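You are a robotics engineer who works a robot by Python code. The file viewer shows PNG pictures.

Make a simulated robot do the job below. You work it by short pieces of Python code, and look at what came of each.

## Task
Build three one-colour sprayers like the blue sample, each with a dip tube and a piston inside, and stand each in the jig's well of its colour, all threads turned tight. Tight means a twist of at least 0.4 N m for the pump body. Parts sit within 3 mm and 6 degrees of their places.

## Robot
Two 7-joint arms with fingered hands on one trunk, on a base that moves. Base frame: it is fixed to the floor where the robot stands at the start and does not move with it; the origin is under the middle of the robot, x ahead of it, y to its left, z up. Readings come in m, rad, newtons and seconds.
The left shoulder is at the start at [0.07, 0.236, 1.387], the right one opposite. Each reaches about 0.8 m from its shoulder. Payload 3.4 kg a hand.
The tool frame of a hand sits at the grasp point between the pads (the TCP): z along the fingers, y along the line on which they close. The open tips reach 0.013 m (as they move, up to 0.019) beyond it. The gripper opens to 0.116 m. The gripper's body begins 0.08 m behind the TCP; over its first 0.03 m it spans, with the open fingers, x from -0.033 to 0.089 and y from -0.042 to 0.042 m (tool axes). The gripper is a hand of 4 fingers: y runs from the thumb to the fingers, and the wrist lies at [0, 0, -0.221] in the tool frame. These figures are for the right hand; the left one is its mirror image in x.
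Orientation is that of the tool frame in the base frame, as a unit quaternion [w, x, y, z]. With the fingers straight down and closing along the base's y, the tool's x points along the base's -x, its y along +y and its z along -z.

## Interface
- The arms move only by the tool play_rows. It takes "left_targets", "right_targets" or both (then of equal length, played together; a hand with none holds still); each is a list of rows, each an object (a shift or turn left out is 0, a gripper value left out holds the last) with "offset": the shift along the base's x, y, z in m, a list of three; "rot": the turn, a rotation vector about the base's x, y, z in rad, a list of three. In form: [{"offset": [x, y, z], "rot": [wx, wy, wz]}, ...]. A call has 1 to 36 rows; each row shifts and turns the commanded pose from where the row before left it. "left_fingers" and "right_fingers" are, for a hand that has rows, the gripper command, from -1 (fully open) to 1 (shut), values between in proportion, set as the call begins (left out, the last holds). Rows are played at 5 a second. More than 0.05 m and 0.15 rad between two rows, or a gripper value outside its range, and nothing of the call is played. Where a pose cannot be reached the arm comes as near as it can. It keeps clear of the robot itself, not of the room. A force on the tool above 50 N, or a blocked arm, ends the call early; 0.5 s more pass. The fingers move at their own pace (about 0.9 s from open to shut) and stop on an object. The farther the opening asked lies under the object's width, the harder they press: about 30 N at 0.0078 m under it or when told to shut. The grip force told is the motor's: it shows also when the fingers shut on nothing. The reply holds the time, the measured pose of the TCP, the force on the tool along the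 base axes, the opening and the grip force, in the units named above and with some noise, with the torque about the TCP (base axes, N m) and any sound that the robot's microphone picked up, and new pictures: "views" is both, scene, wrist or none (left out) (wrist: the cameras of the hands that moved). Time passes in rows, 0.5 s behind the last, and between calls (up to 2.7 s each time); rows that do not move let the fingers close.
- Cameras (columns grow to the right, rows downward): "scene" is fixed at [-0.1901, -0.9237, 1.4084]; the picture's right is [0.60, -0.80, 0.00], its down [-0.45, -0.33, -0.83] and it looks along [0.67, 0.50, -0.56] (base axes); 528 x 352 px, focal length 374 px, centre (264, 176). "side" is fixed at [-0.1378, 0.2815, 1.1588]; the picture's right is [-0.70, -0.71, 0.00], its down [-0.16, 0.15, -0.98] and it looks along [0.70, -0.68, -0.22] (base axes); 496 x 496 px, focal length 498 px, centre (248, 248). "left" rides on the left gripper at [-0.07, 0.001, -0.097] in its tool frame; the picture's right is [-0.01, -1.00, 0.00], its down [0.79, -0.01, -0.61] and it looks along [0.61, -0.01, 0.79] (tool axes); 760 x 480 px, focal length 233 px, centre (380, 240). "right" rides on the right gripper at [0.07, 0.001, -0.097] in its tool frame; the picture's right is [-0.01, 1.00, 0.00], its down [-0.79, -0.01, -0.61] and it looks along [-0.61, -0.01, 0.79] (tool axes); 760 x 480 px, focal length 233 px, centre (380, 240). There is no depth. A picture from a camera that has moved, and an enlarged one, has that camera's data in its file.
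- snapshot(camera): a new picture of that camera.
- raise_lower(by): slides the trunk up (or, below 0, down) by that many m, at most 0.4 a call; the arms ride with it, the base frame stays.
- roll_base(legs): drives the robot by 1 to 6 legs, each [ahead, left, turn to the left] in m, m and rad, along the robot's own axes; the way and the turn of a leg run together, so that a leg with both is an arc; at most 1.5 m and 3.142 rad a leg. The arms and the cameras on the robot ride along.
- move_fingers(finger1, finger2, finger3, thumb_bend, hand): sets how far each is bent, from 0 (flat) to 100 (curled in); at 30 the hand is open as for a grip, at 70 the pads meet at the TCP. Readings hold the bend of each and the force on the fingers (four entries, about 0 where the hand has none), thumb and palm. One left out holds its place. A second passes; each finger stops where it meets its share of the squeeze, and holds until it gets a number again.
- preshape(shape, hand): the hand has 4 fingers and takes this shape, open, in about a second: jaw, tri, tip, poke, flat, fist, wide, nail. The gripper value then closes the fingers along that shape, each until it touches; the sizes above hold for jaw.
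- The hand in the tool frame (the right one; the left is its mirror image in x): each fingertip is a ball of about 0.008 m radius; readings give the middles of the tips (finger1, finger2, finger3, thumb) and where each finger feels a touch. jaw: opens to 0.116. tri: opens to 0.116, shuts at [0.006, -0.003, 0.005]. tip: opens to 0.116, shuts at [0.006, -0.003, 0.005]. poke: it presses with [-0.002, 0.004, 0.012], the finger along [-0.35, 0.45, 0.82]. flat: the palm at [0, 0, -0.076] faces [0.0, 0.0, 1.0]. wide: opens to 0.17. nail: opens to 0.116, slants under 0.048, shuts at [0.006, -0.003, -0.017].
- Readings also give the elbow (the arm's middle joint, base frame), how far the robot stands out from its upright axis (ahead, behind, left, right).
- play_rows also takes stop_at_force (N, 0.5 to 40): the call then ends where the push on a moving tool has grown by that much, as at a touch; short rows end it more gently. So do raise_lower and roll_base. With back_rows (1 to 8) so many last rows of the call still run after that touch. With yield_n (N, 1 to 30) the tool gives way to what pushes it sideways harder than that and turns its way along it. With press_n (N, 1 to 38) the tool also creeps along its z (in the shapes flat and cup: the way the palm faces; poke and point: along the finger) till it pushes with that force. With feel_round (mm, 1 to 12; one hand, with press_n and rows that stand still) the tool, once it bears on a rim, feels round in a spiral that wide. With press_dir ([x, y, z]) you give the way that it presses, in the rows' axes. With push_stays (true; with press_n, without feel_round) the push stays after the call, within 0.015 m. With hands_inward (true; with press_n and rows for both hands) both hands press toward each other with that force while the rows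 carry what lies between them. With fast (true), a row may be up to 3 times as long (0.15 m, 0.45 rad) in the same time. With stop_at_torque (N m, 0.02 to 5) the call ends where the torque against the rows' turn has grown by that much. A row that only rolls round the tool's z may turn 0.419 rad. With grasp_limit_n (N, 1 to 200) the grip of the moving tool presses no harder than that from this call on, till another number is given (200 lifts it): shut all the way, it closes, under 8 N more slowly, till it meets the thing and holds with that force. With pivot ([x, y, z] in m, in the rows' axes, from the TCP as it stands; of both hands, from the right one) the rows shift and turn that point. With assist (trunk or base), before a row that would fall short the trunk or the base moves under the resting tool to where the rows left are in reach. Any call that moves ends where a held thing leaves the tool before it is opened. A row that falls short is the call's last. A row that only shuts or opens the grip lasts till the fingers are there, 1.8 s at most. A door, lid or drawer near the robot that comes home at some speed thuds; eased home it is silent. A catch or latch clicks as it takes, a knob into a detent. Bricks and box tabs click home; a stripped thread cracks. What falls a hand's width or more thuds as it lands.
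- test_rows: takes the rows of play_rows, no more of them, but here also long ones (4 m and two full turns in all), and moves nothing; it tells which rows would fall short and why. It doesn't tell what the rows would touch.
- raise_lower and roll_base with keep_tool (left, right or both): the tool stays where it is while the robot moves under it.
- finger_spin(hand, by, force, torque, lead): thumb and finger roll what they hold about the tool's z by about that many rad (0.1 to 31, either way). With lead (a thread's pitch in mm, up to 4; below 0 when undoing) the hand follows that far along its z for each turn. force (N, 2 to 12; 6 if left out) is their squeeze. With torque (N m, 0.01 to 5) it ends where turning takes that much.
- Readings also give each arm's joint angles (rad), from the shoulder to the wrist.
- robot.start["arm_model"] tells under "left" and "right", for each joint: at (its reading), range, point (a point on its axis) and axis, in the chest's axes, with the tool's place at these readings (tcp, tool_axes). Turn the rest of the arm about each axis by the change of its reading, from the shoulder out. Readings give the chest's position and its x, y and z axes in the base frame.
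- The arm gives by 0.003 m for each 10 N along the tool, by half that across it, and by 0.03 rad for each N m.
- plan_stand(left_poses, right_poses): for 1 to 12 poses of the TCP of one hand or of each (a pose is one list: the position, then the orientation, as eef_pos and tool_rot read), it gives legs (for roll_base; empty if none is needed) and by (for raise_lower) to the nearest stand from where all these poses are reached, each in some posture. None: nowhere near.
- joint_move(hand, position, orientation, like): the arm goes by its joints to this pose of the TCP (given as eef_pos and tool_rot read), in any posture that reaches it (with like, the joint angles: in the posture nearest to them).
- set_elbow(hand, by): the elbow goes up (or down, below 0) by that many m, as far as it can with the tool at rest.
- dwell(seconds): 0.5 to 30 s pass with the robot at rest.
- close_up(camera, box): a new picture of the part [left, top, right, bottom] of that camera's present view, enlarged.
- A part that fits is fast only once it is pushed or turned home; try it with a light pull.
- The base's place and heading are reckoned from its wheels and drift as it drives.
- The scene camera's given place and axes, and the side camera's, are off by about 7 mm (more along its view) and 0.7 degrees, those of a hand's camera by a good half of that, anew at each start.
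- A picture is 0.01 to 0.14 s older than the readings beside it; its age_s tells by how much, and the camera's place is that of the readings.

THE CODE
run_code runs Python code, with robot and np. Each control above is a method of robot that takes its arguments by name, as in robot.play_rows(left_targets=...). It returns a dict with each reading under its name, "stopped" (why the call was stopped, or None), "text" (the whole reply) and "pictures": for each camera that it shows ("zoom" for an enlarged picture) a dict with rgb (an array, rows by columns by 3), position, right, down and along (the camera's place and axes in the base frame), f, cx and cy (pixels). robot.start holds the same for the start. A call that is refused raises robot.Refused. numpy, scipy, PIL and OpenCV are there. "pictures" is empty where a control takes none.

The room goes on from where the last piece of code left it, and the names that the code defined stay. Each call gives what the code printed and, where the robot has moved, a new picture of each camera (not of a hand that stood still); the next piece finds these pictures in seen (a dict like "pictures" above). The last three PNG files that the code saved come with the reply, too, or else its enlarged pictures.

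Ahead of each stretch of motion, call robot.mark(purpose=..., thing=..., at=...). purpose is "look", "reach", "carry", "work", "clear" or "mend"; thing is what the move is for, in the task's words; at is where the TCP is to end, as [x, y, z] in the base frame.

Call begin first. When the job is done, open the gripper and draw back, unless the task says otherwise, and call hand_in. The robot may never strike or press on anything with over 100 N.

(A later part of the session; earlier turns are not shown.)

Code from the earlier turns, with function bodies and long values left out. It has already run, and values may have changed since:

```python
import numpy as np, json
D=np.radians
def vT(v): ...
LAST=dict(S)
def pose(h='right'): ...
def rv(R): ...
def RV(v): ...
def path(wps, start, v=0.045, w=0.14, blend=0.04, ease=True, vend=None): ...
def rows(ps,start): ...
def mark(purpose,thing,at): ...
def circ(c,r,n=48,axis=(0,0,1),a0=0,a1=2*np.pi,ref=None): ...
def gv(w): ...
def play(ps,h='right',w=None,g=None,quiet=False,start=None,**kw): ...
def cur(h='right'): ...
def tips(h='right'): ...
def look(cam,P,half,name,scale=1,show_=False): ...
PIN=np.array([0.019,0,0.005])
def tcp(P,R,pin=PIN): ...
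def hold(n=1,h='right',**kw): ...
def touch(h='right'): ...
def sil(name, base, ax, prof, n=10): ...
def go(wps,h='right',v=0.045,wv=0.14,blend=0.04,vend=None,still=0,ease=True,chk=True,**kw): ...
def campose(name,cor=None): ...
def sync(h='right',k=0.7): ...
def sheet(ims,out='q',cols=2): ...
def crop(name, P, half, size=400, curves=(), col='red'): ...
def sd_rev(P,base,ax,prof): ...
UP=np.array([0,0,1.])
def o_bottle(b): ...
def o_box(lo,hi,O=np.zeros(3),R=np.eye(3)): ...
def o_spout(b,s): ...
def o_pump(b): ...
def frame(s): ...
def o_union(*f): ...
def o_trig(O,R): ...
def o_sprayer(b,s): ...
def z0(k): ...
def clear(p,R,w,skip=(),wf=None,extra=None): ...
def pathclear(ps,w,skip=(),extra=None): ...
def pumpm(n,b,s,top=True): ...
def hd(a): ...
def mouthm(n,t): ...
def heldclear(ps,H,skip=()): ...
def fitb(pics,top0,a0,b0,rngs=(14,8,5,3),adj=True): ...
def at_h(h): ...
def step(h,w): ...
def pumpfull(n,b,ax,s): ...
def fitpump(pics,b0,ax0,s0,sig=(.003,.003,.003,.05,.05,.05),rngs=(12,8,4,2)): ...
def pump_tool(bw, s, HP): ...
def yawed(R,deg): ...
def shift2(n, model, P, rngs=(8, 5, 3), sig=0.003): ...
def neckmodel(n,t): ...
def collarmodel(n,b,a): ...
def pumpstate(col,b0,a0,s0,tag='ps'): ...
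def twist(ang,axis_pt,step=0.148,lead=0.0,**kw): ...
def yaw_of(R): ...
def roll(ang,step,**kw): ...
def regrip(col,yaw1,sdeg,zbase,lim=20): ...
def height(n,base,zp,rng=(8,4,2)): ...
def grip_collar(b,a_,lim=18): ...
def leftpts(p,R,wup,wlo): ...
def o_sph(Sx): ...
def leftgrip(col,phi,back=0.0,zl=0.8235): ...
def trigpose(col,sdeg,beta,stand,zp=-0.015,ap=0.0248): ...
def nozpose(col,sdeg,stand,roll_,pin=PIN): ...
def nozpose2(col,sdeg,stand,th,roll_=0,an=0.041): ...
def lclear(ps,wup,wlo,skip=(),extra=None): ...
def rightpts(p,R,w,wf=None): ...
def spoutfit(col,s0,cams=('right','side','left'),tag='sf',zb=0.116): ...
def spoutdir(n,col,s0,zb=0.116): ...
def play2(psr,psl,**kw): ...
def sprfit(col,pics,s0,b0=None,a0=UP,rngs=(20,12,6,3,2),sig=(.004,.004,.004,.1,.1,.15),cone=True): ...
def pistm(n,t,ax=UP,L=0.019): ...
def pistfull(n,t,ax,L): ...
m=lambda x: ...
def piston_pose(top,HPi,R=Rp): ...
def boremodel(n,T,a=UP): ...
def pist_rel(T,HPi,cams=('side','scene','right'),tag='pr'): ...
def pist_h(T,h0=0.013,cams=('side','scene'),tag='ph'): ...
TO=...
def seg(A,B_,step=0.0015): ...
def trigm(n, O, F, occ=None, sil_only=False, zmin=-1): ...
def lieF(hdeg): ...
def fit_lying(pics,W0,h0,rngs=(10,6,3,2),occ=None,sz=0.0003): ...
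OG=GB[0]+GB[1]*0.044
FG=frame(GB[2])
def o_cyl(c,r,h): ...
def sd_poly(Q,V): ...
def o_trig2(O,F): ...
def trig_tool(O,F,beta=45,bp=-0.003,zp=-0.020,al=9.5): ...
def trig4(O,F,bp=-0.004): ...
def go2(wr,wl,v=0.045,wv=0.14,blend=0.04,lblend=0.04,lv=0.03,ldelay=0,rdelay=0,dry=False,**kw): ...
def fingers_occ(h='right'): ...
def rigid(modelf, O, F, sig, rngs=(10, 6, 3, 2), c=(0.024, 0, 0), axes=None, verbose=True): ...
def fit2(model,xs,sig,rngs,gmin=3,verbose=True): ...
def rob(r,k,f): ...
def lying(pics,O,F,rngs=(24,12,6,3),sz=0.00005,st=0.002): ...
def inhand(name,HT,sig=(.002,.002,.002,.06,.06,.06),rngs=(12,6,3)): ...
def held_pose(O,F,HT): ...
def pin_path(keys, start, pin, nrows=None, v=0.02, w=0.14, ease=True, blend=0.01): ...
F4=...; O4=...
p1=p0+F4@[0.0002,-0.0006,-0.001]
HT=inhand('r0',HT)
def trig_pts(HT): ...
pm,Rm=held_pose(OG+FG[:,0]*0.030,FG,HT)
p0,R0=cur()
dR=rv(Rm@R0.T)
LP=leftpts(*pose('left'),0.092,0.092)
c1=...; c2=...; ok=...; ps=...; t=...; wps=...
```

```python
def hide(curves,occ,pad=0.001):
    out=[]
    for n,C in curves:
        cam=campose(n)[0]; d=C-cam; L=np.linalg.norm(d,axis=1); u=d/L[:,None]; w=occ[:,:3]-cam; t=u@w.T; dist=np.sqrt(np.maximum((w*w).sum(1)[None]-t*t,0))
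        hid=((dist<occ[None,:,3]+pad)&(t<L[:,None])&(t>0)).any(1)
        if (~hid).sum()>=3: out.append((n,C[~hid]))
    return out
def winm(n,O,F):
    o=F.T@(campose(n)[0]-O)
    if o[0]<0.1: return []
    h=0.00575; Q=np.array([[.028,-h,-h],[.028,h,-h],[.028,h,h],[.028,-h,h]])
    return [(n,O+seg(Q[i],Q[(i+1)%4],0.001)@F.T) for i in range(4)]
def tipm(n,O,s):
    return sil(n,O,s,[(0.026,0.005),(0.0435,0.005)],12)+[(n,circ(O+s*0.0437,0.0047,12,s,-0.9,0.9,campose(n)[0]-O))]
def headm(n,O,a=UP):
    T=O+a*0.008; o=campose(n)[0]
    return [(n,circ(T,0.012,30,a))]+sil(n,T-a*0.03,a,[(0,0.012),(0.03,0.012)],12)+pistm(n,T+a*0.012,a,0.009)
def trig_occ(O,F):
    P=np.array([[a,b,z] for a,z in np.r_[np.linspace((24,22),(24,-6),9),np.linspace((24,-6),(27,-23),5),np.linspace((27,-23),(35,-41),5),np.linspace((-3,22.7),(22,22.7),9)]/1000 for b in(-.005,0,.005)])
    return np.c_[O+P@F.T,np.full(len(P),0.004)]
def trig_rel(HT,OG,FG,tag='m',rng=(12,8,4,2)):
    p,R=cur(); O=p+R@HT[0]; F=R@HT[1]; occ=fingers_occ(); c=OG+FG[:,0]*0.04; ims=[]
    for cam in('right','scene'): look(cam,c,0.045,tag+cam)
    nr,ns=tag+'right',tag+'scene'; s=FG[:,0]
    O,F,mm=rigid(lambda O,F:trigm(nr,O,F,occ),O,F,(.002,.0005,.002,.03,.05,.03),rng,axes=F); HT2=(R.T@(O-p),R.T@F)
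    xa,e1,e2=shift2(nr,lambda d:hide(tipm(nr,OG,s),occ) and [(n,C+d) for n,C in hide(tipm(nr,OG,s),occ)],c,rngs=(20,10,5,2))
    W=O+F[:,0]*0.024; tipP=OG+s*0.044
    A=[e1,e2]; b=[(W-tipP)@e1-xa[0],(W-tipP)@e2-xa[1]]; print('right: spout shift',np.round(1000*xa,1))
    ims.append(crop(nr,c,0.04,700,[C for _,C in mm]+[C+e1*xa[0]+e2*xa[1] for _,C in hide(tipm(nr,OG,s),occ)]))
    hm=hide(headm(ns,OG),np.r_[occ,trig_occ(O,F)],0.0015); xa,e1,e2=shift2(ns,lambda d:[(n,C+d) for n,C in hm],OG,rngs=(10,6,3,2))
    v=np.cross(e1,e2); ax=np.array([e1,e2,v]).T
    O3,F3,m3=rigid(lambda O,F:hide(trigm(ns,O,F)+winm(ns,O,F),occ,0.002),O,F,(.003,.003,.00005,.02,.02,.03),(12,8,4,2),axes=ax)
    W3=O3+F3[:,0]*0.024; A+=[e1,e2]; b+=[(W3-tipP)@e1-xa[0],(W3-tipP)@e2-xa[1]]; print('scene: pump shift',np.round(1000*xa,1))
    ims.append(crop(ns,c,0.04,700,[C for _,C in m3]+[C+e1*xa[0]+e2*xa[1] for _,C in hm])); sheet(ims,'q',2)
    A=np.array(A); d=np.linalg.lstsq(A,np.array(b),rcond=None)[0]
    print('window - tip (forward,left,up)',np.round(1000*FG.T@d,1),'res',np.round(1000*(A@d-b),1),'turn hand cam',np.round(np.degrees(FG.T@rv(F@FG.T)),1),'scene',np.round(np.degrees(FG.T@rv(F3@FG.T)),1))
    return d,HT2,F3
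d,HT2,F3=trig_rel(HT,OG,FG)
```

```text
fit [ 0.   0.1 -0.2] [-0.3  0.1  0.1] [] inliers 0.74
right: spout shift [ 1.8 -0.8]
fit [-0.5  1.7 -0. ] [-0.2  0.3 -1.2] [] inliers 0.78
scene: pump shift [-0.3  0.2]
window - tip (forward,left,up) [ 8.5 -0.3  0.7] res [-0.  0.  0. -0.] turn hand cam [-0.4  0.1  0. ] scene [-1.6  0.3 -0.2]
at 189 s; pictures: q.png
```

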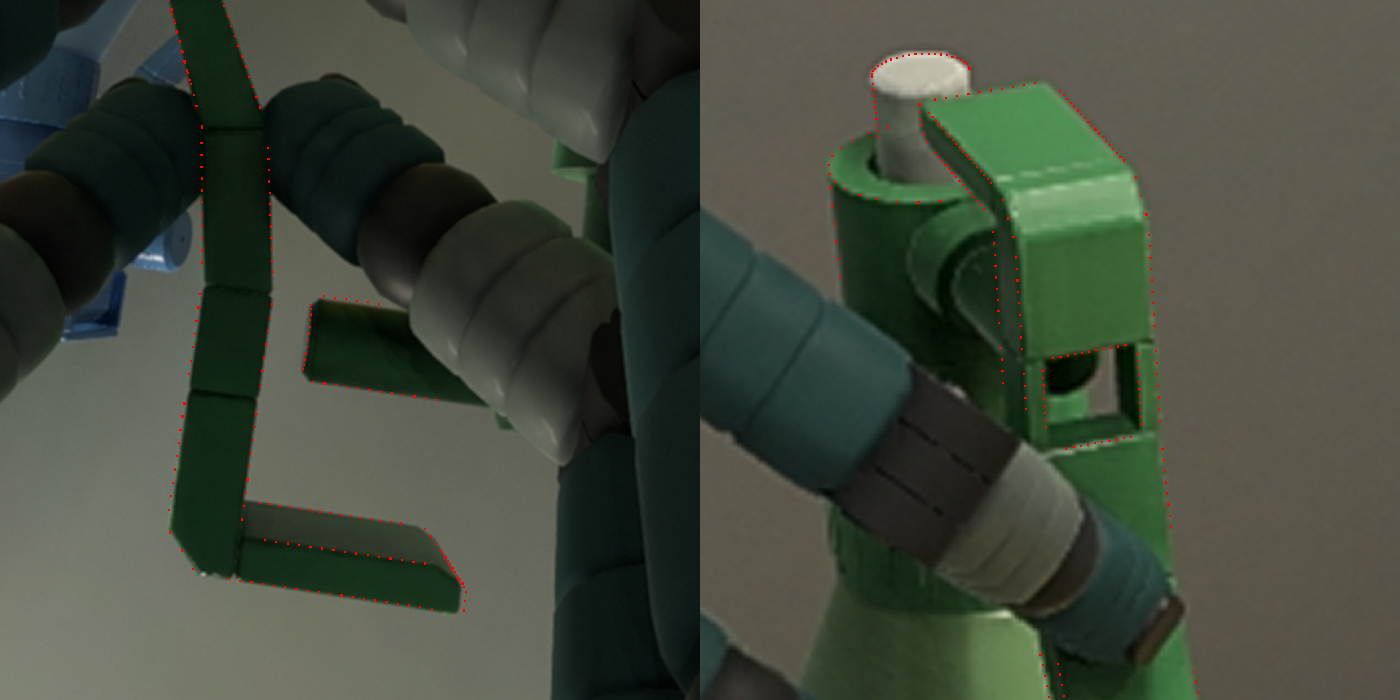

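```python
HT=HT2; p0,R0=cur(); cor=-(d-FG[:,0]*(d@FG[:,0]))
ps=[(p0+cor-FG[:,0]*x,R0) for x in(0.001,0.003,0.006,0.009,0.012,0.0135)]
mark('work','green trigger',ps[-1][0]); r=play(ps); sync(); tips()
c=OG+FG[:,0]*0.035
for cam in('right','scene','left','side'): look(cam,c,0.045,'m'+cam)
sheet([crop('m'+cam,c,0.045,600,[C for _,C in headm('m'+cam,OG)]) for cam in('right','scene','left','side')],'q',2)
```

```text
right t=190.2 p [0.5506 0.0829 0.8968] z [ 0.701 -0.134 -0.7  ] y [ 0.026  0.986 -0.163] F [ 0.1 -0.3 -0.3] M [-0.01 -0.    0.01] w 0.0009 gf 5.6 
   q [ 1.39  0.09 -2.13  1.98  0.78 -1.85  0.87] elbow [ 0.586 -0.083  1.191] chest z 1.2542 stopped None
   >> right joints allow a turn about the tool's z of: [2.269, -4.014] | stops so far: 1, the hardest at 55 N
   err mm [ 1.3  0.5 -0.1] rot [-0.002  0.002 -0.002]
tips [[18.7, 6.0, 3.6], [-19.2, 10.2, 3.8], [-18.6, -9.6, 3.3], [18.0, -6.2, 3.9]] forces [0.1, 5.1, 5.1, 0.0, 0.1, 0.0] bend [71.0, 69.0, 69.0, 70.0]
at 190 s; pictures: scene, right, side, q.png
```

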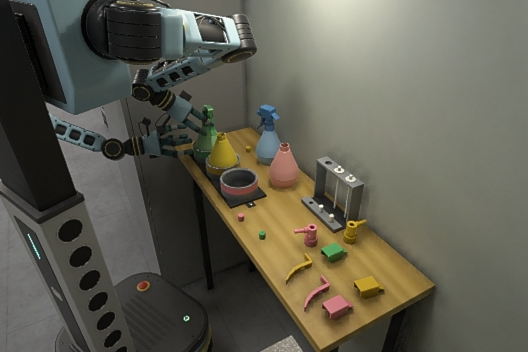

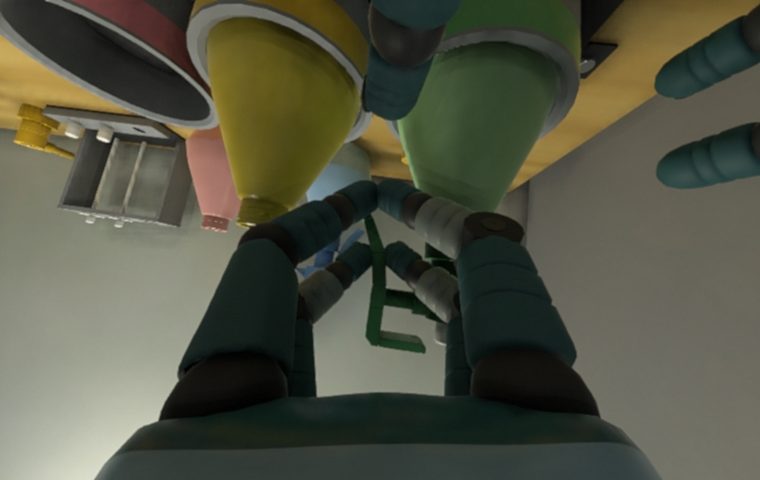

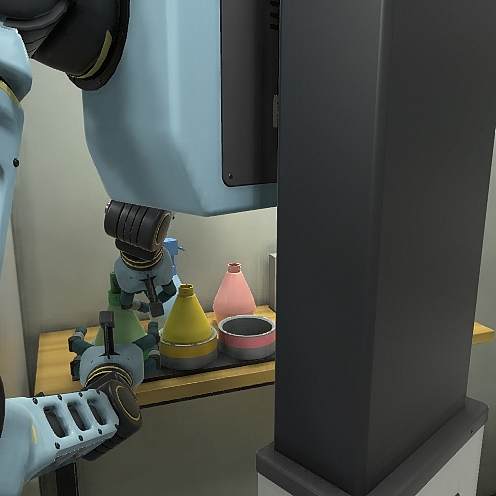

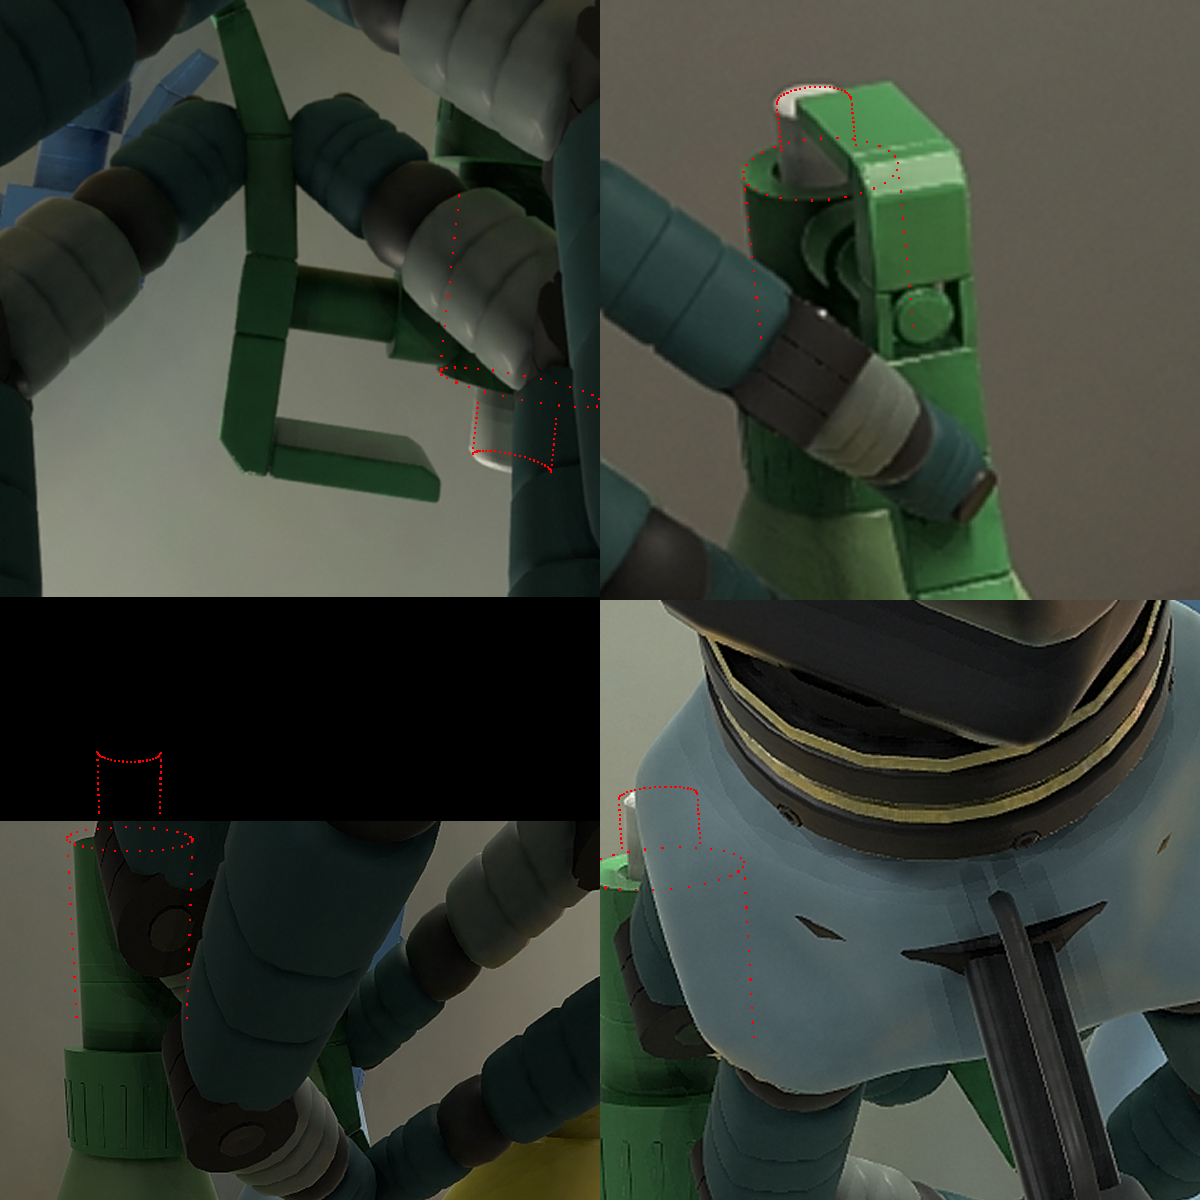

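```python
p0,R0=cur(); s=FG[:,0]
r=play([(p0-s*0.0015+[0,0,-0.0005],R0)]*2,quiet=True); p0,R0=cur()
mark('clear','green trigger',p0-R0[:,2]*0.04)
ps=[(p0,R0),(p0,R0)]+[(p0-R0[:,2]*x+s*0.05*x,R0) for x in(0.004,0.012,0.024,0.034,0.04)]
r=play(ps,w=0.011); sync(); tips()
c=OG+FG[:,0]*0.03
for cam in('right','scene','left','side'): look(cam,c,0.05,'m'+cam)
sheet([crop('m'+cam,c,0.05,600,[C for _,C in headm('m'+cam,OG)]) for cam in('right','scene','left','side')],'q',2)
```

```text
right t=193.1 p [0.5223 0.0872 0.9238] z [ 0.701 -0.132 -0.701] y [ 0.025  0.987 -0.161] F [-0.6 -0.4 -0.3] M [-0.01 -0.   -0.01] w 0.0105 gf 0.0 
   q [ 1.48 -0.   -2.11  2.04  0.93 -1.89  0.97] elbow [ 0.58  -0.059  1.217] chest z 1.2537 stopped None
   >> right joints allow a turn about the tool's z of: [2.094, -4.189] | stops so far: 1, the hardest at 55 N
   err mm [ 0.3 -0.4 -0.5] rot [ 0.001  0.002 -0.   ]
tips [[19.3, 13.6, 4.3], [-19.1, 14.2, 5.1], [-19.3, -13.9, 5.1], [18.1, -14.0, 4.7]] forces [0.1, 0.0, 0.1, 0.0, 0.0, 0.1] bend [67.0, 66.0, 66.0, 67.0]
at 193 s; pictures: scene, right, side, q.png
```

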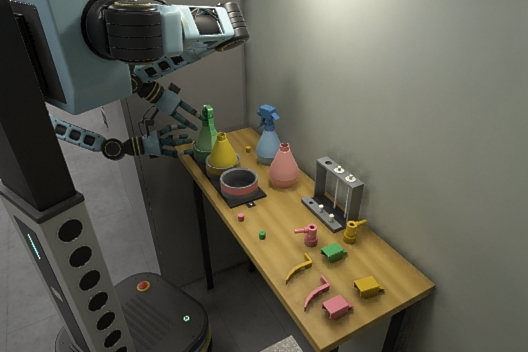

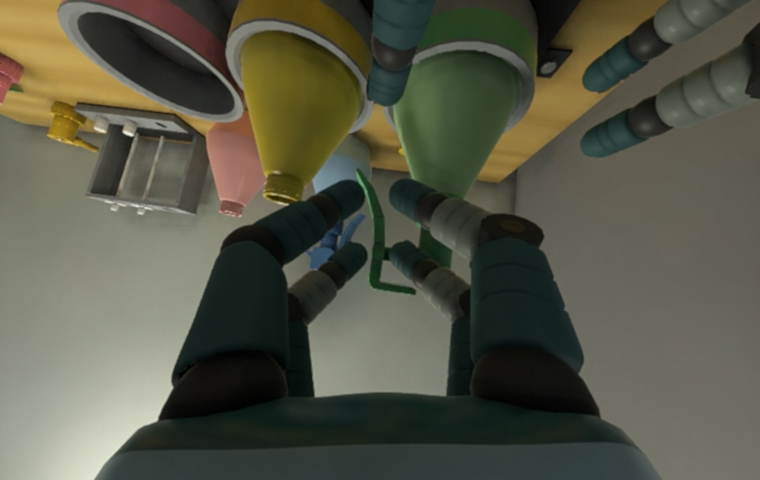

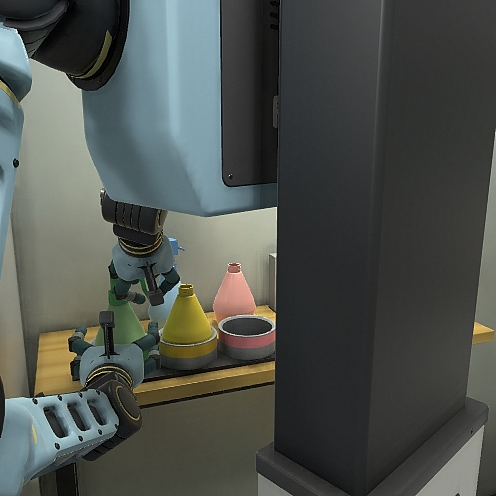

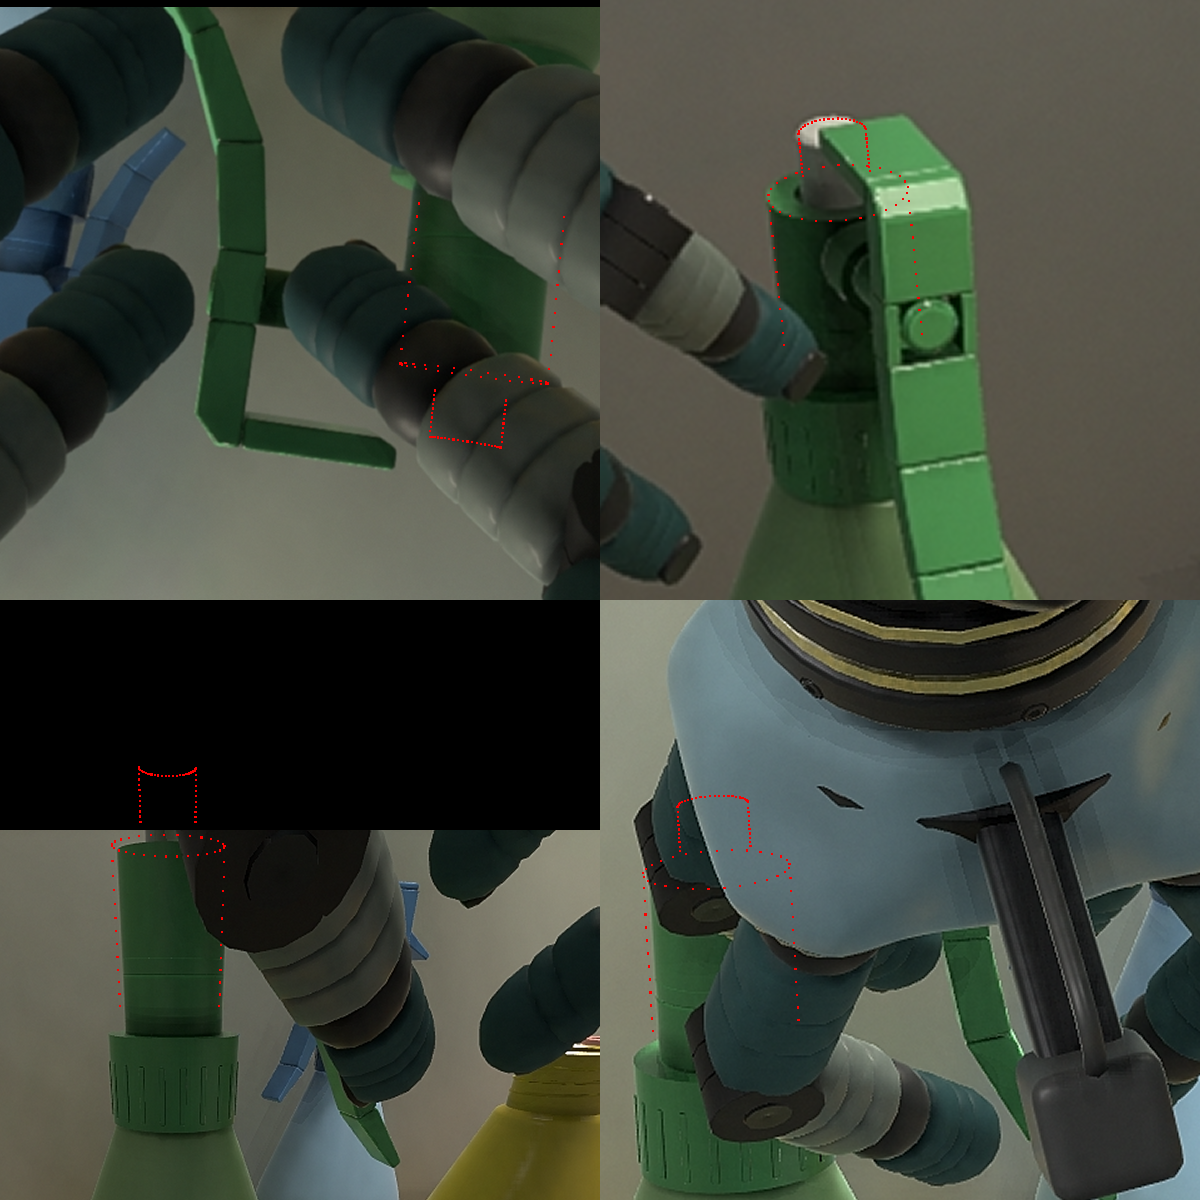

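```python
def trig_on(OG,FG,d0,cams=('scene','side'),tag='t',rng=(12,8,4,2),OT=None,FT=None,occs=()):
    # trigger pose relative to the pump, from several cameras
    occ=np.concatenate([fingers_occ(h) for h in ('right','left')]); c=OG+FG[:,0]*0.025; ims=[]; pics=[]
    O=OG+FG[:,0]*d0 if OT is None else OT; F=FG if FT is None else FT; sh={}
    for cam in cams:
        n=tag+cam; look(cam,c,0.05,n); pics.append(n)
        hm=hide(headm(n,OG,FG[:,2]),np.r_[occ,trig_occ(O,F)],0.0015); xa,e1,e2=shift2(n,lambda d:[(k,C+d) for k,C in hm],OG,rngs=(14,8,4,2)); sh[n]=e1*xa[0]+e2*xa[1]; print(cam,'pump shift',np.round(1000*xa,1))
    def mod(O,F): return sum([[(k,C+sh[n]) for k,C in hide(trigm(n,O,F)+winm(n,O,F),occ,0.002)] for n in pics],[])
    O2,F2,mm=rigid(lambda O,F:[(k,C) for k,C in mod(O,F)],O,F,(.004,.001,.001,.06,.06,.06),rng,axes=FG)
    print('window from home (forward,left,up)',np.round(1000*(FG.T@(O2+F2[:,0]*0.024-OG)-[0.024,0,0]),1),'turn',np.round(np.degrees(FG.T@rv(F2@FG.T)),1))
    sheet([crop(n,c,0.05,530,[C for k,C in mm if k==n]+[C+sh[n] for _,C in hide(headm(n,OG,FG[:,2]),occ)]) for n in pics],'q',3); return O2,F2
OT,FT=trig_on(OG,FG,0.0135,cams=('scene','right'))
def wpinch(OT,FT,FG,z=0.001):
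    s=FG[:,0]; R=np.array([-s,np.cross(-UP,-s),-UP]).T; return tcp(OT+FT@[0.024,0,z],R,PIN),R
pw,Rw=wpinch(OT,FT,FG); p0,R0=cur(); dR=rv(Rw@R0.T); print(yaw_of(Rw))
wr=[(p0+[-0.008,0,0.03],RV(dR*0.12)@R0),(pw+[-0.02,0.004,0.062],RV(dR*0.75)@R0),(pw+[0,0,0.05],Rw),(pw+[0,0,0.012],Rw)]
pl,Rl=leftgrip('g',-10,-0.0015,0.826); wl=[(pl,Rl)]
a,b=go2(wr,wl,blend=[0.015,0.02,0.015,0],ldelay=5,lv=0.02,dry=True)
ex={'trig':o_trig2(OT,FT)}; print(pathclear(a,0.028,extra=ex),lclear(b,0.092,0.092,extra=ex))
print([round(1000*(o_sph(leftpts(*q,0.092,0.092))(rightpts(*p,0.028)[:,:3])-rightpts(*p,0.028)[:,3]).min()) for p,q in zip(a,b)])
```

```text
scene pump shift [-0.1  0.1]
right pump shift [1.6 0.6]
fit [ 1.5  1.3 -0.9] [-2.2 -0.2 -0.9] [] inliers 0.80
window from home (forward,left,up) [15.   1.3 -0.9] turn [-2.2 -0.2 -0.9]
-92.71031241636938
16 every row is in reach
left fingertips at the last pose, as now bent (base frame): [[0.604, -0.077, 0.865], [0.604, -0.076, 0.827], [0.545, -0.166, 0.826], [0.545, -0.166, 0.864]]
right fingertips at the last pose, as now bent (base frame): [[0.567, -0.16, 0.942], [0.551, -0.194, 0.942], [0.526, -0.182, 0.941], [0.543, -0.149, 0.941]]
{'gbot': 11, 'trig': 5} {'ybot': 10, 'gbot': 5, 'wells': 5, 'trig': 3}
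[39, 43, 51, 60, 73, 78, 83, 88, 90, 89, 90, 92, 94, 90, 70, 61]
at 193 s; pictures: scene, side, q.png
```

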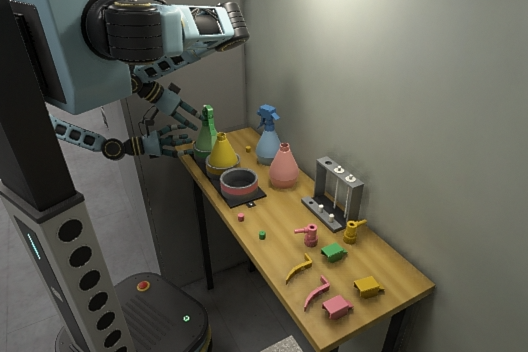

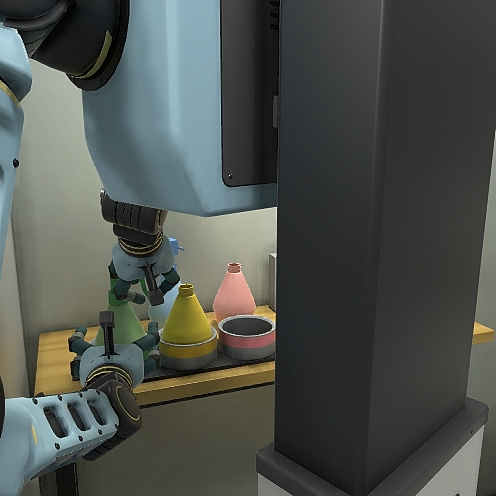

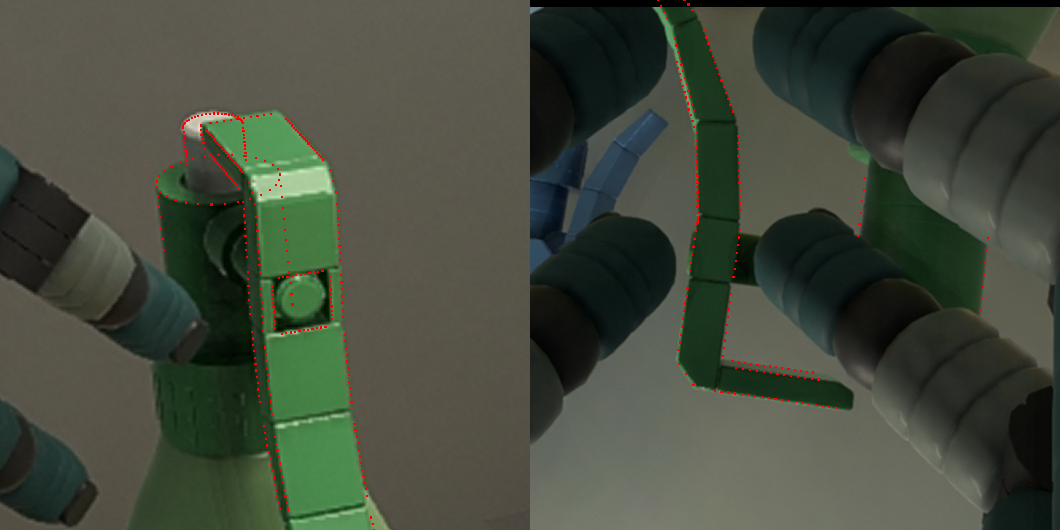

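```python
pl,Rl=leftgrip('g',-21,-0.0015,0.8245); wl=[(pl-Rl[:,2]*0.035,Rl),(pl,Rl)]
a,b=go2(wr,wl,blend=[0.015,0.02,0.015,0],lblend=0.015,ldelay=4,lv=0.02,dry=True)
print(lclear(b,0.092,0.092,extra=ex),[lclear([b[-1]],w,0.082,extra=ex).get('trig') for w in(0.08,0.07,0.06,0.05)])
if min(lclear(b,0.092,0.092,extra=ex).values())>=3:
    mark('reach','green trigger',pw)
    r=go2(wr,wl,blend=[0.015,0.02,0.015,0],lblend=0.015,ldelay=4,lv=0.02,right_fingers=gv(0.028)); sync(); sync('left')
    OT,FT=trig_on(OG,FG,0.015,cams=('scene','right','side'),OT=OT,FT=FT)
```

```text
16 every row is in reach
left fingertips at the last pose, as now bent (base frame): [[0.611, -0.083, 0.863], [0.612, -0.083, 0.825], [0.536, -0.16, 0.825], [0.536, -0.16, 0.863]]
right fingertips at the last pose, as now bent (base frame): [[0.567, -0.16, 0.942], [0.551, -0.194, 0.942], [0.526, -0.182, 0.941], [0.543, -0.149, 0.941]]
{'cab': 25, 'ybot': 13, 'gbot': 5, 'wells': 4, 'trig': 6} [9, 13, 16, 19]
right t=196.8 p [0.5705 0.0685 0.9488] z [-0.001 -0.004 -1.   ] y [ 0.999 -0.049 -0.   ] F [-0.  -0.4 -0.3] M [-0.01  0.02 -0.04] w 0.0274 gf 0.2 
   q [ 1.48  0.66 -1.76  2.03  1.39 -1.39  1.86] elbow [ 0.614 -0.227  1.232] chest z 1.258 stopped None
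   >> left joints allow a turn about the tool's z of: [5.411, -2.094] | right joints allow a turn about the tool's z of: [1.222, -4.887] | stops so far: 1, the hardest at 55 N
left t=196.8 p [0.5698 0.1266 0.8433] z [ 0.933 -0.36  -0.006] y [ 0.36   0.933 -0.001] F [0.3 0.9 0.4] M [ 0.   -0.01  0.  ] w 0.0916 gf 0.1 
   q [ 0.01  0.42 -1.01  1.48  0.61  0.46  1.25] elbow [0.131 0.332 1.   ] chest z 1.258 stopped None
   >> left joints allow a turn about the tool's z of: [5.411, -2.094] | right joints allow a turn about the tool's z of: [1.222, -4.887] | stops so far: 1, the hardest at 55 N
    right err mm [ 0.7 -0.3  2.9] [-0.004  0.001 -0.001]
    left err mm [ 0.3 -0.8 -0.2] [ 0.001  0.006 -0.002]
scene pump shift [-0.4 -2.3]
right pump shift [0.1 0.7]
side pump shift [ 0.8 -0.1]
fit [0.5 0.  0.5] [ 0.4  0.3 -0.3] [] inliers 0.51
window from home (forward,left,up) [15.4  1.3 -0.4] turn [-1.8  0.1 -1.2]
at 197 s; pictures: scene, right, left, side, q.png
```

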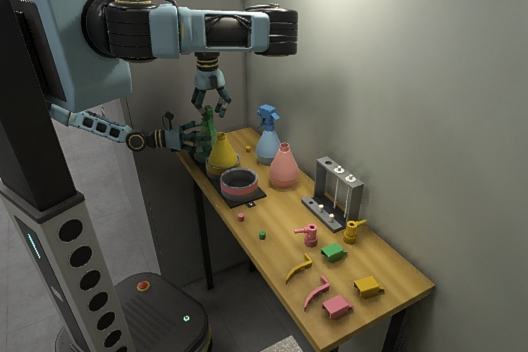

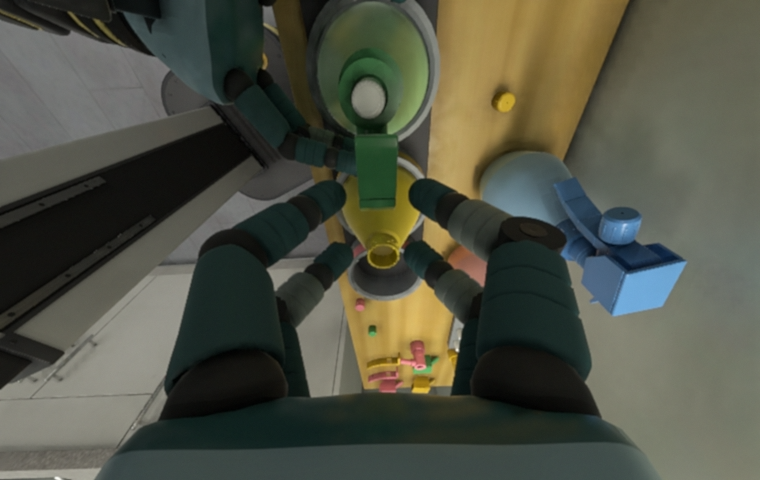

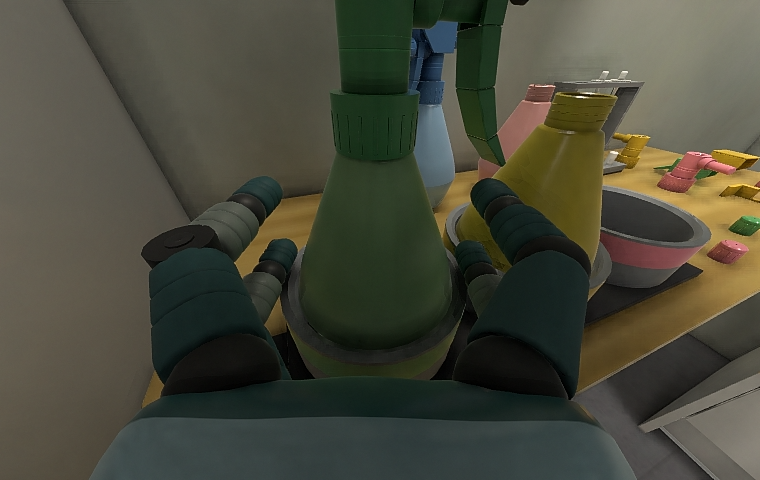

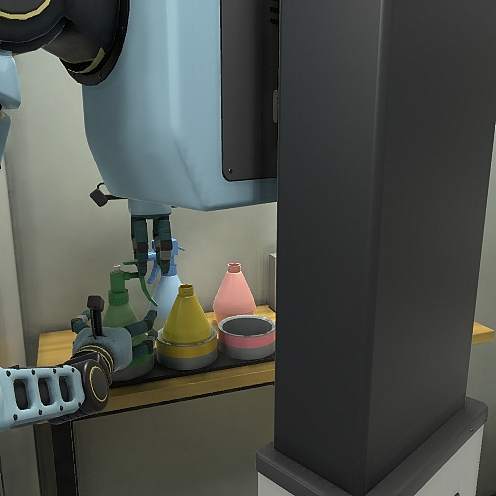

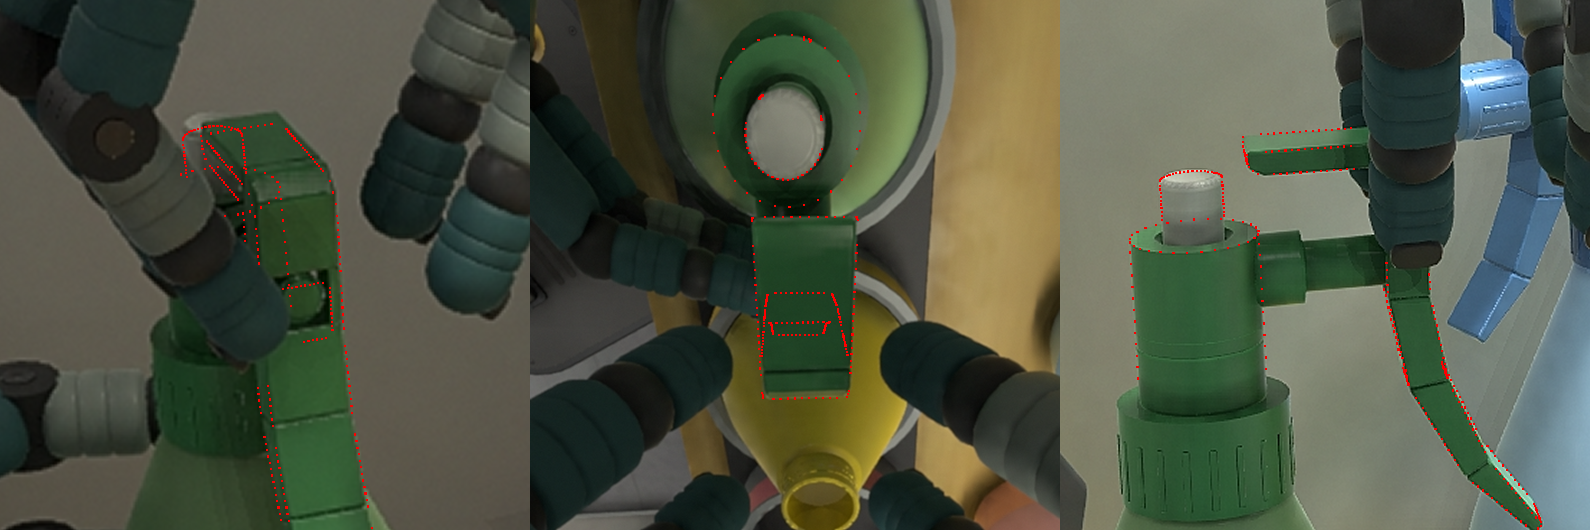

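```python
pw,Rw=wpinch(OT,FT,FG); print(1000*(pw-cur()[0]))
mark('reach','green trigger',pw)
a=path([(pw,Rw)],cur(),v=0.005); 
r=play2(a,[cur('left')]*len(a),left_fingers=1,grasp_limit_n=4); sync(); tips('left')
OT,FT=trig_on(OG,FG,0.015,cams=('right','side'),OT=OT,FT=FT)
p,R=cur(); print('pinch in trigger frame',np.round(1000*FT.T@(p+R@PIN-OT),1))
```

```text
[ -0.4813  -0.2656 -13.5669]
right t=198.5 p [0.5688 0.0687 0.9339] z [-0.001 -0.002 -1.   ] y [ 0.999 -0.046 -0.001] F [-0.9 -0.  -0.6] M [ 0.01  0.   -0.04] w 0.0274 gf 0.0 
   q [ 1.45  0.65 -1.78  2.02  1.35 -1.36  1.87] elbow [ 0.61  -0.224  1.221] chest z 1.258 stopped None
   >> left joints allow a turn about the tool's z of: [5.411, -2.094] | right joints allow a turn about the tool's z of: [1.222, -4.887] | stops so far: 1, the hardest at 55 N
left t=198.5 p [0.5699 0.1267 0.8433] z [ 0.933 -0.36  -0.006] y [ 0.36   0.933 -0.001] F [-0.7  0.1 -0.1] M [ 0.    0.   -0.01] w 0.0594 gf 2.0 
   q [ 0.01  0.42 -1.01  1.48  0.61  0.46  1.25] elbow [0.131 0.332 1.   ] chest z 1.258 stopped None
   >> left joints allow a turn about the tool's z of: [5.411, -2.094] | right joints allow a turn about the tool's z of: [1.222, -4.887] | stops so far: 1, the hardest at 55 N
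tips [[-18.8, 32.1, 4.8], [19.7, 49.0, 5.5], [19.1, -49.3, 5.8], [-18.7, -31.7, 5.2]] forces [1.0, 0.0, 0.0, 0.0, 1.2, 0.0] bend [54.0, 42.0, 42.0, 54.0]
right pump shift [-0.8  0.7]
side pump shift [ 0.8 -0.2]
fit [ 0.1 -0.9 -0.1] [-2.7 -0.   0.5] [] inliers 0.58
window from home (forward,left,up) [15.5  0.5 -0.5] turn [-4.4  0.1 -0.7]
pinch in trigger frame [23.7  0.1  0.8]
at 198 s; pictures: scene, right, left, side, q.png
```

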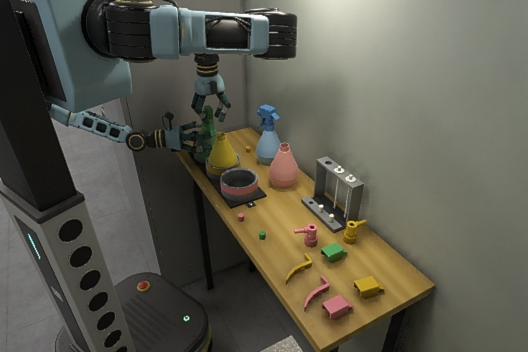

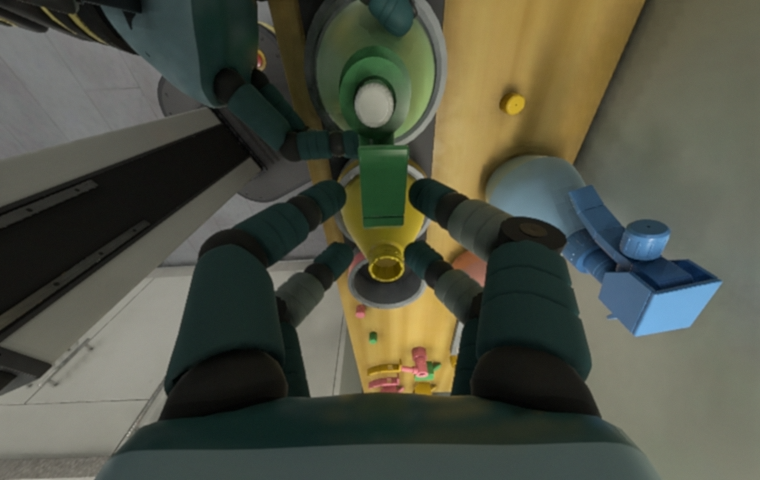

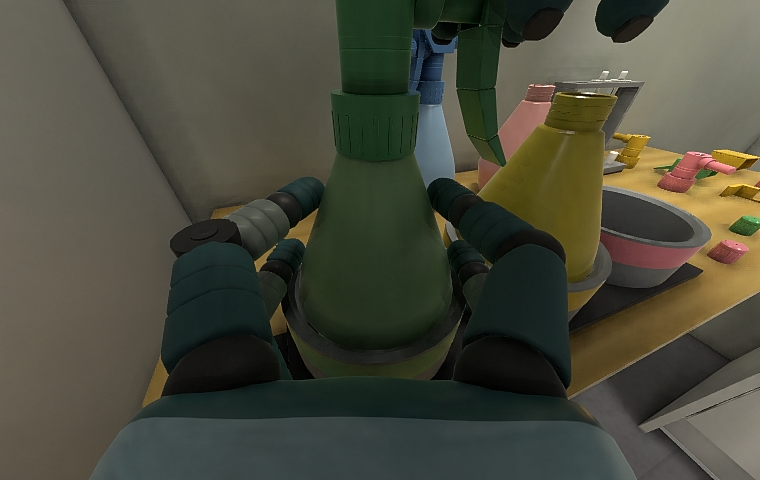

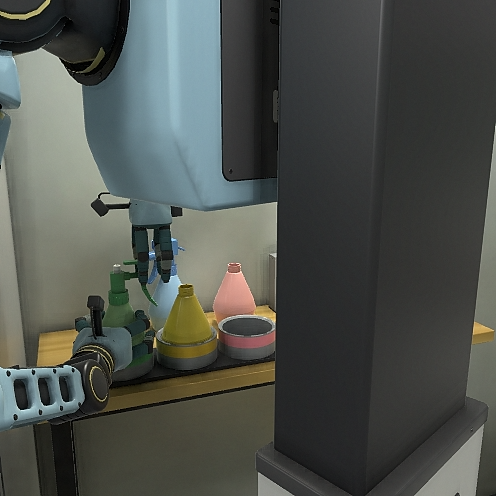

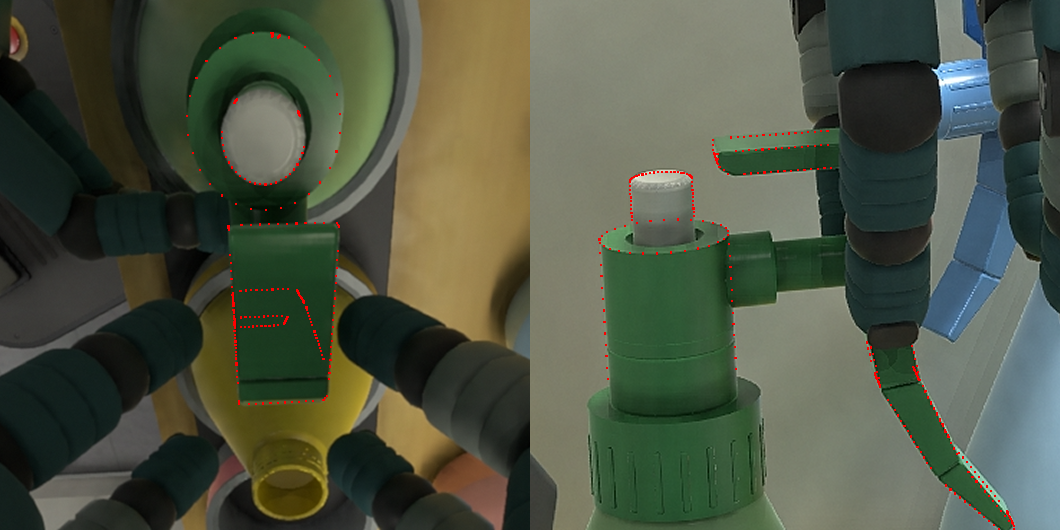

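```python
hold(3,g=1,grasp_limit_n=8); tips(); touch(); tips('left')
p0,R0=cur(); s=FG[:,0]; piv=p0+R0@PIN; Q=RV(s*D(2.0)); R1=Q@R0; p1=piv-R1@PIN+[0,0,0.0005]
ps=[(p1-s*x,R1) for x in(0.001,0.004,0.007,0.010,0.012,0.014,0.0155,0.017,0.0185,0.02)]
mark('work','green trigger',ps[6][0]); r=play(ps,stop_at_force=5); tips(); tips('left'); print('moved',np.round(1000*FG.T@(pose()[0]-p0),1),'left F',vT(LAST['left_wrist_force']))
OT,FT=trig_on(OG,FG,0.001,cams=('right','side','scene'))
```

```text
right t=200.1 p [0.5686 0.0686 0.9339] z [-0.001 -0.002 -1.   ] y [ 0.999 -0.046 -0.001] F [-1.1  0.2  0.2] M [ 0.03 -0.06 -0.01] w 0.0073 gf 7.7 
   q [ 1.45  0.65 -1.78  2.02  1.35 -1.36  1.87] elbow [ 0.61  -0.224  1.221] chest z 1.258 stopped None
   >> right joints allow a turn about the tool's z of: [1.222, -4.887] | stops so far: 1, the hardest at 55 N
   err mm [-0.5  0.  -0.1] rot [-0.001  0.001  0.001]
tips [[19.0, 15.2, 4.7], [-18.6, 5.7, 4.2], [-18.7, -6.2, 4.1], [17.8, -13.0, 4.2]] forces [7.3, 0.0, 0.1, 0.0, 7.8, 0.1] bend [65.0, 71.0, 71.0, 67.0]
{'right_touch': [[0.0187, 0.0094, 0.0038], None, None, [0.0186, -0.0068, 0.0039]]}
tips [[-19.4, 30.9, 5.0], [19.5, 45.6, 5.1], [19.2, -47.4, 5.1], [-19.0, -31.1, 3.9]] forces [3.2, 3.1, 2.9, 0.0, 3.5, 0.0] bend [54.0, 44.0, 43.0, 54.0]
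right t=202.5 p [0.5695 0.0877 0.9338] z [ 0.033 -0.001 -0.999] y [ 0.998 -0.044  0.033] F [-1.9 -2.9 -0.3] M [-0.05  0.06  0.  ] w 0.0072 gf 8.1 
   q [ 1.45  0.58 -1.77  1.98  1.33 -1.38  1.9 ] elbow [ 0.614 -0.204  1.222] chest z 1.258 stopped None
   >> right joints allow a turn about the tool's z of: [1.047, -4.887] | heard: snap | stops so far: 1, the hardest at 55 N
   err mm [-0.4 -0.9 -0.7] rot [0.001 0.001 0.003]
tips [[19.0, 15.2, 4.7], [-18.6, 5.7, 4.2], [-18.7, -6.2, 4.1], [17.8, -13.0, 4.2]] forces [7.2, 0.0, 0.1, 0.1, 8.7, 0.1] bend [65.0, 71.0, 71.0, 67.0]
tips [[-19.4, 30.9, 5.0], [19.3, 47.3, 4.4], [19.2, -47.4, 5.1], [-19.0, -29.7, 3.4]] forces [4.2, 3.2, 2.8, 0.1, 3.3, 0.0] bend [54.0, 43.0, 43.0, 54.0]
moved [-19.1  -0.6  -0.2] left F [2.4209 2.9307 3.6   ]
right pump shift [1.9 0.1]
side pump shift [-2.2  0.5]
scene pump shift [-3.8 -0. ]
fit [-0.4  2.8  0.2] [ 2.3 -0.4  0.6] [] inliers 0.35
window from home (forward,left,up) [0.6 2.8 0.2] turn [ 2.3 -0.4  0.6]
at 202 s; pictures: scene, right, left, side, q.png
```

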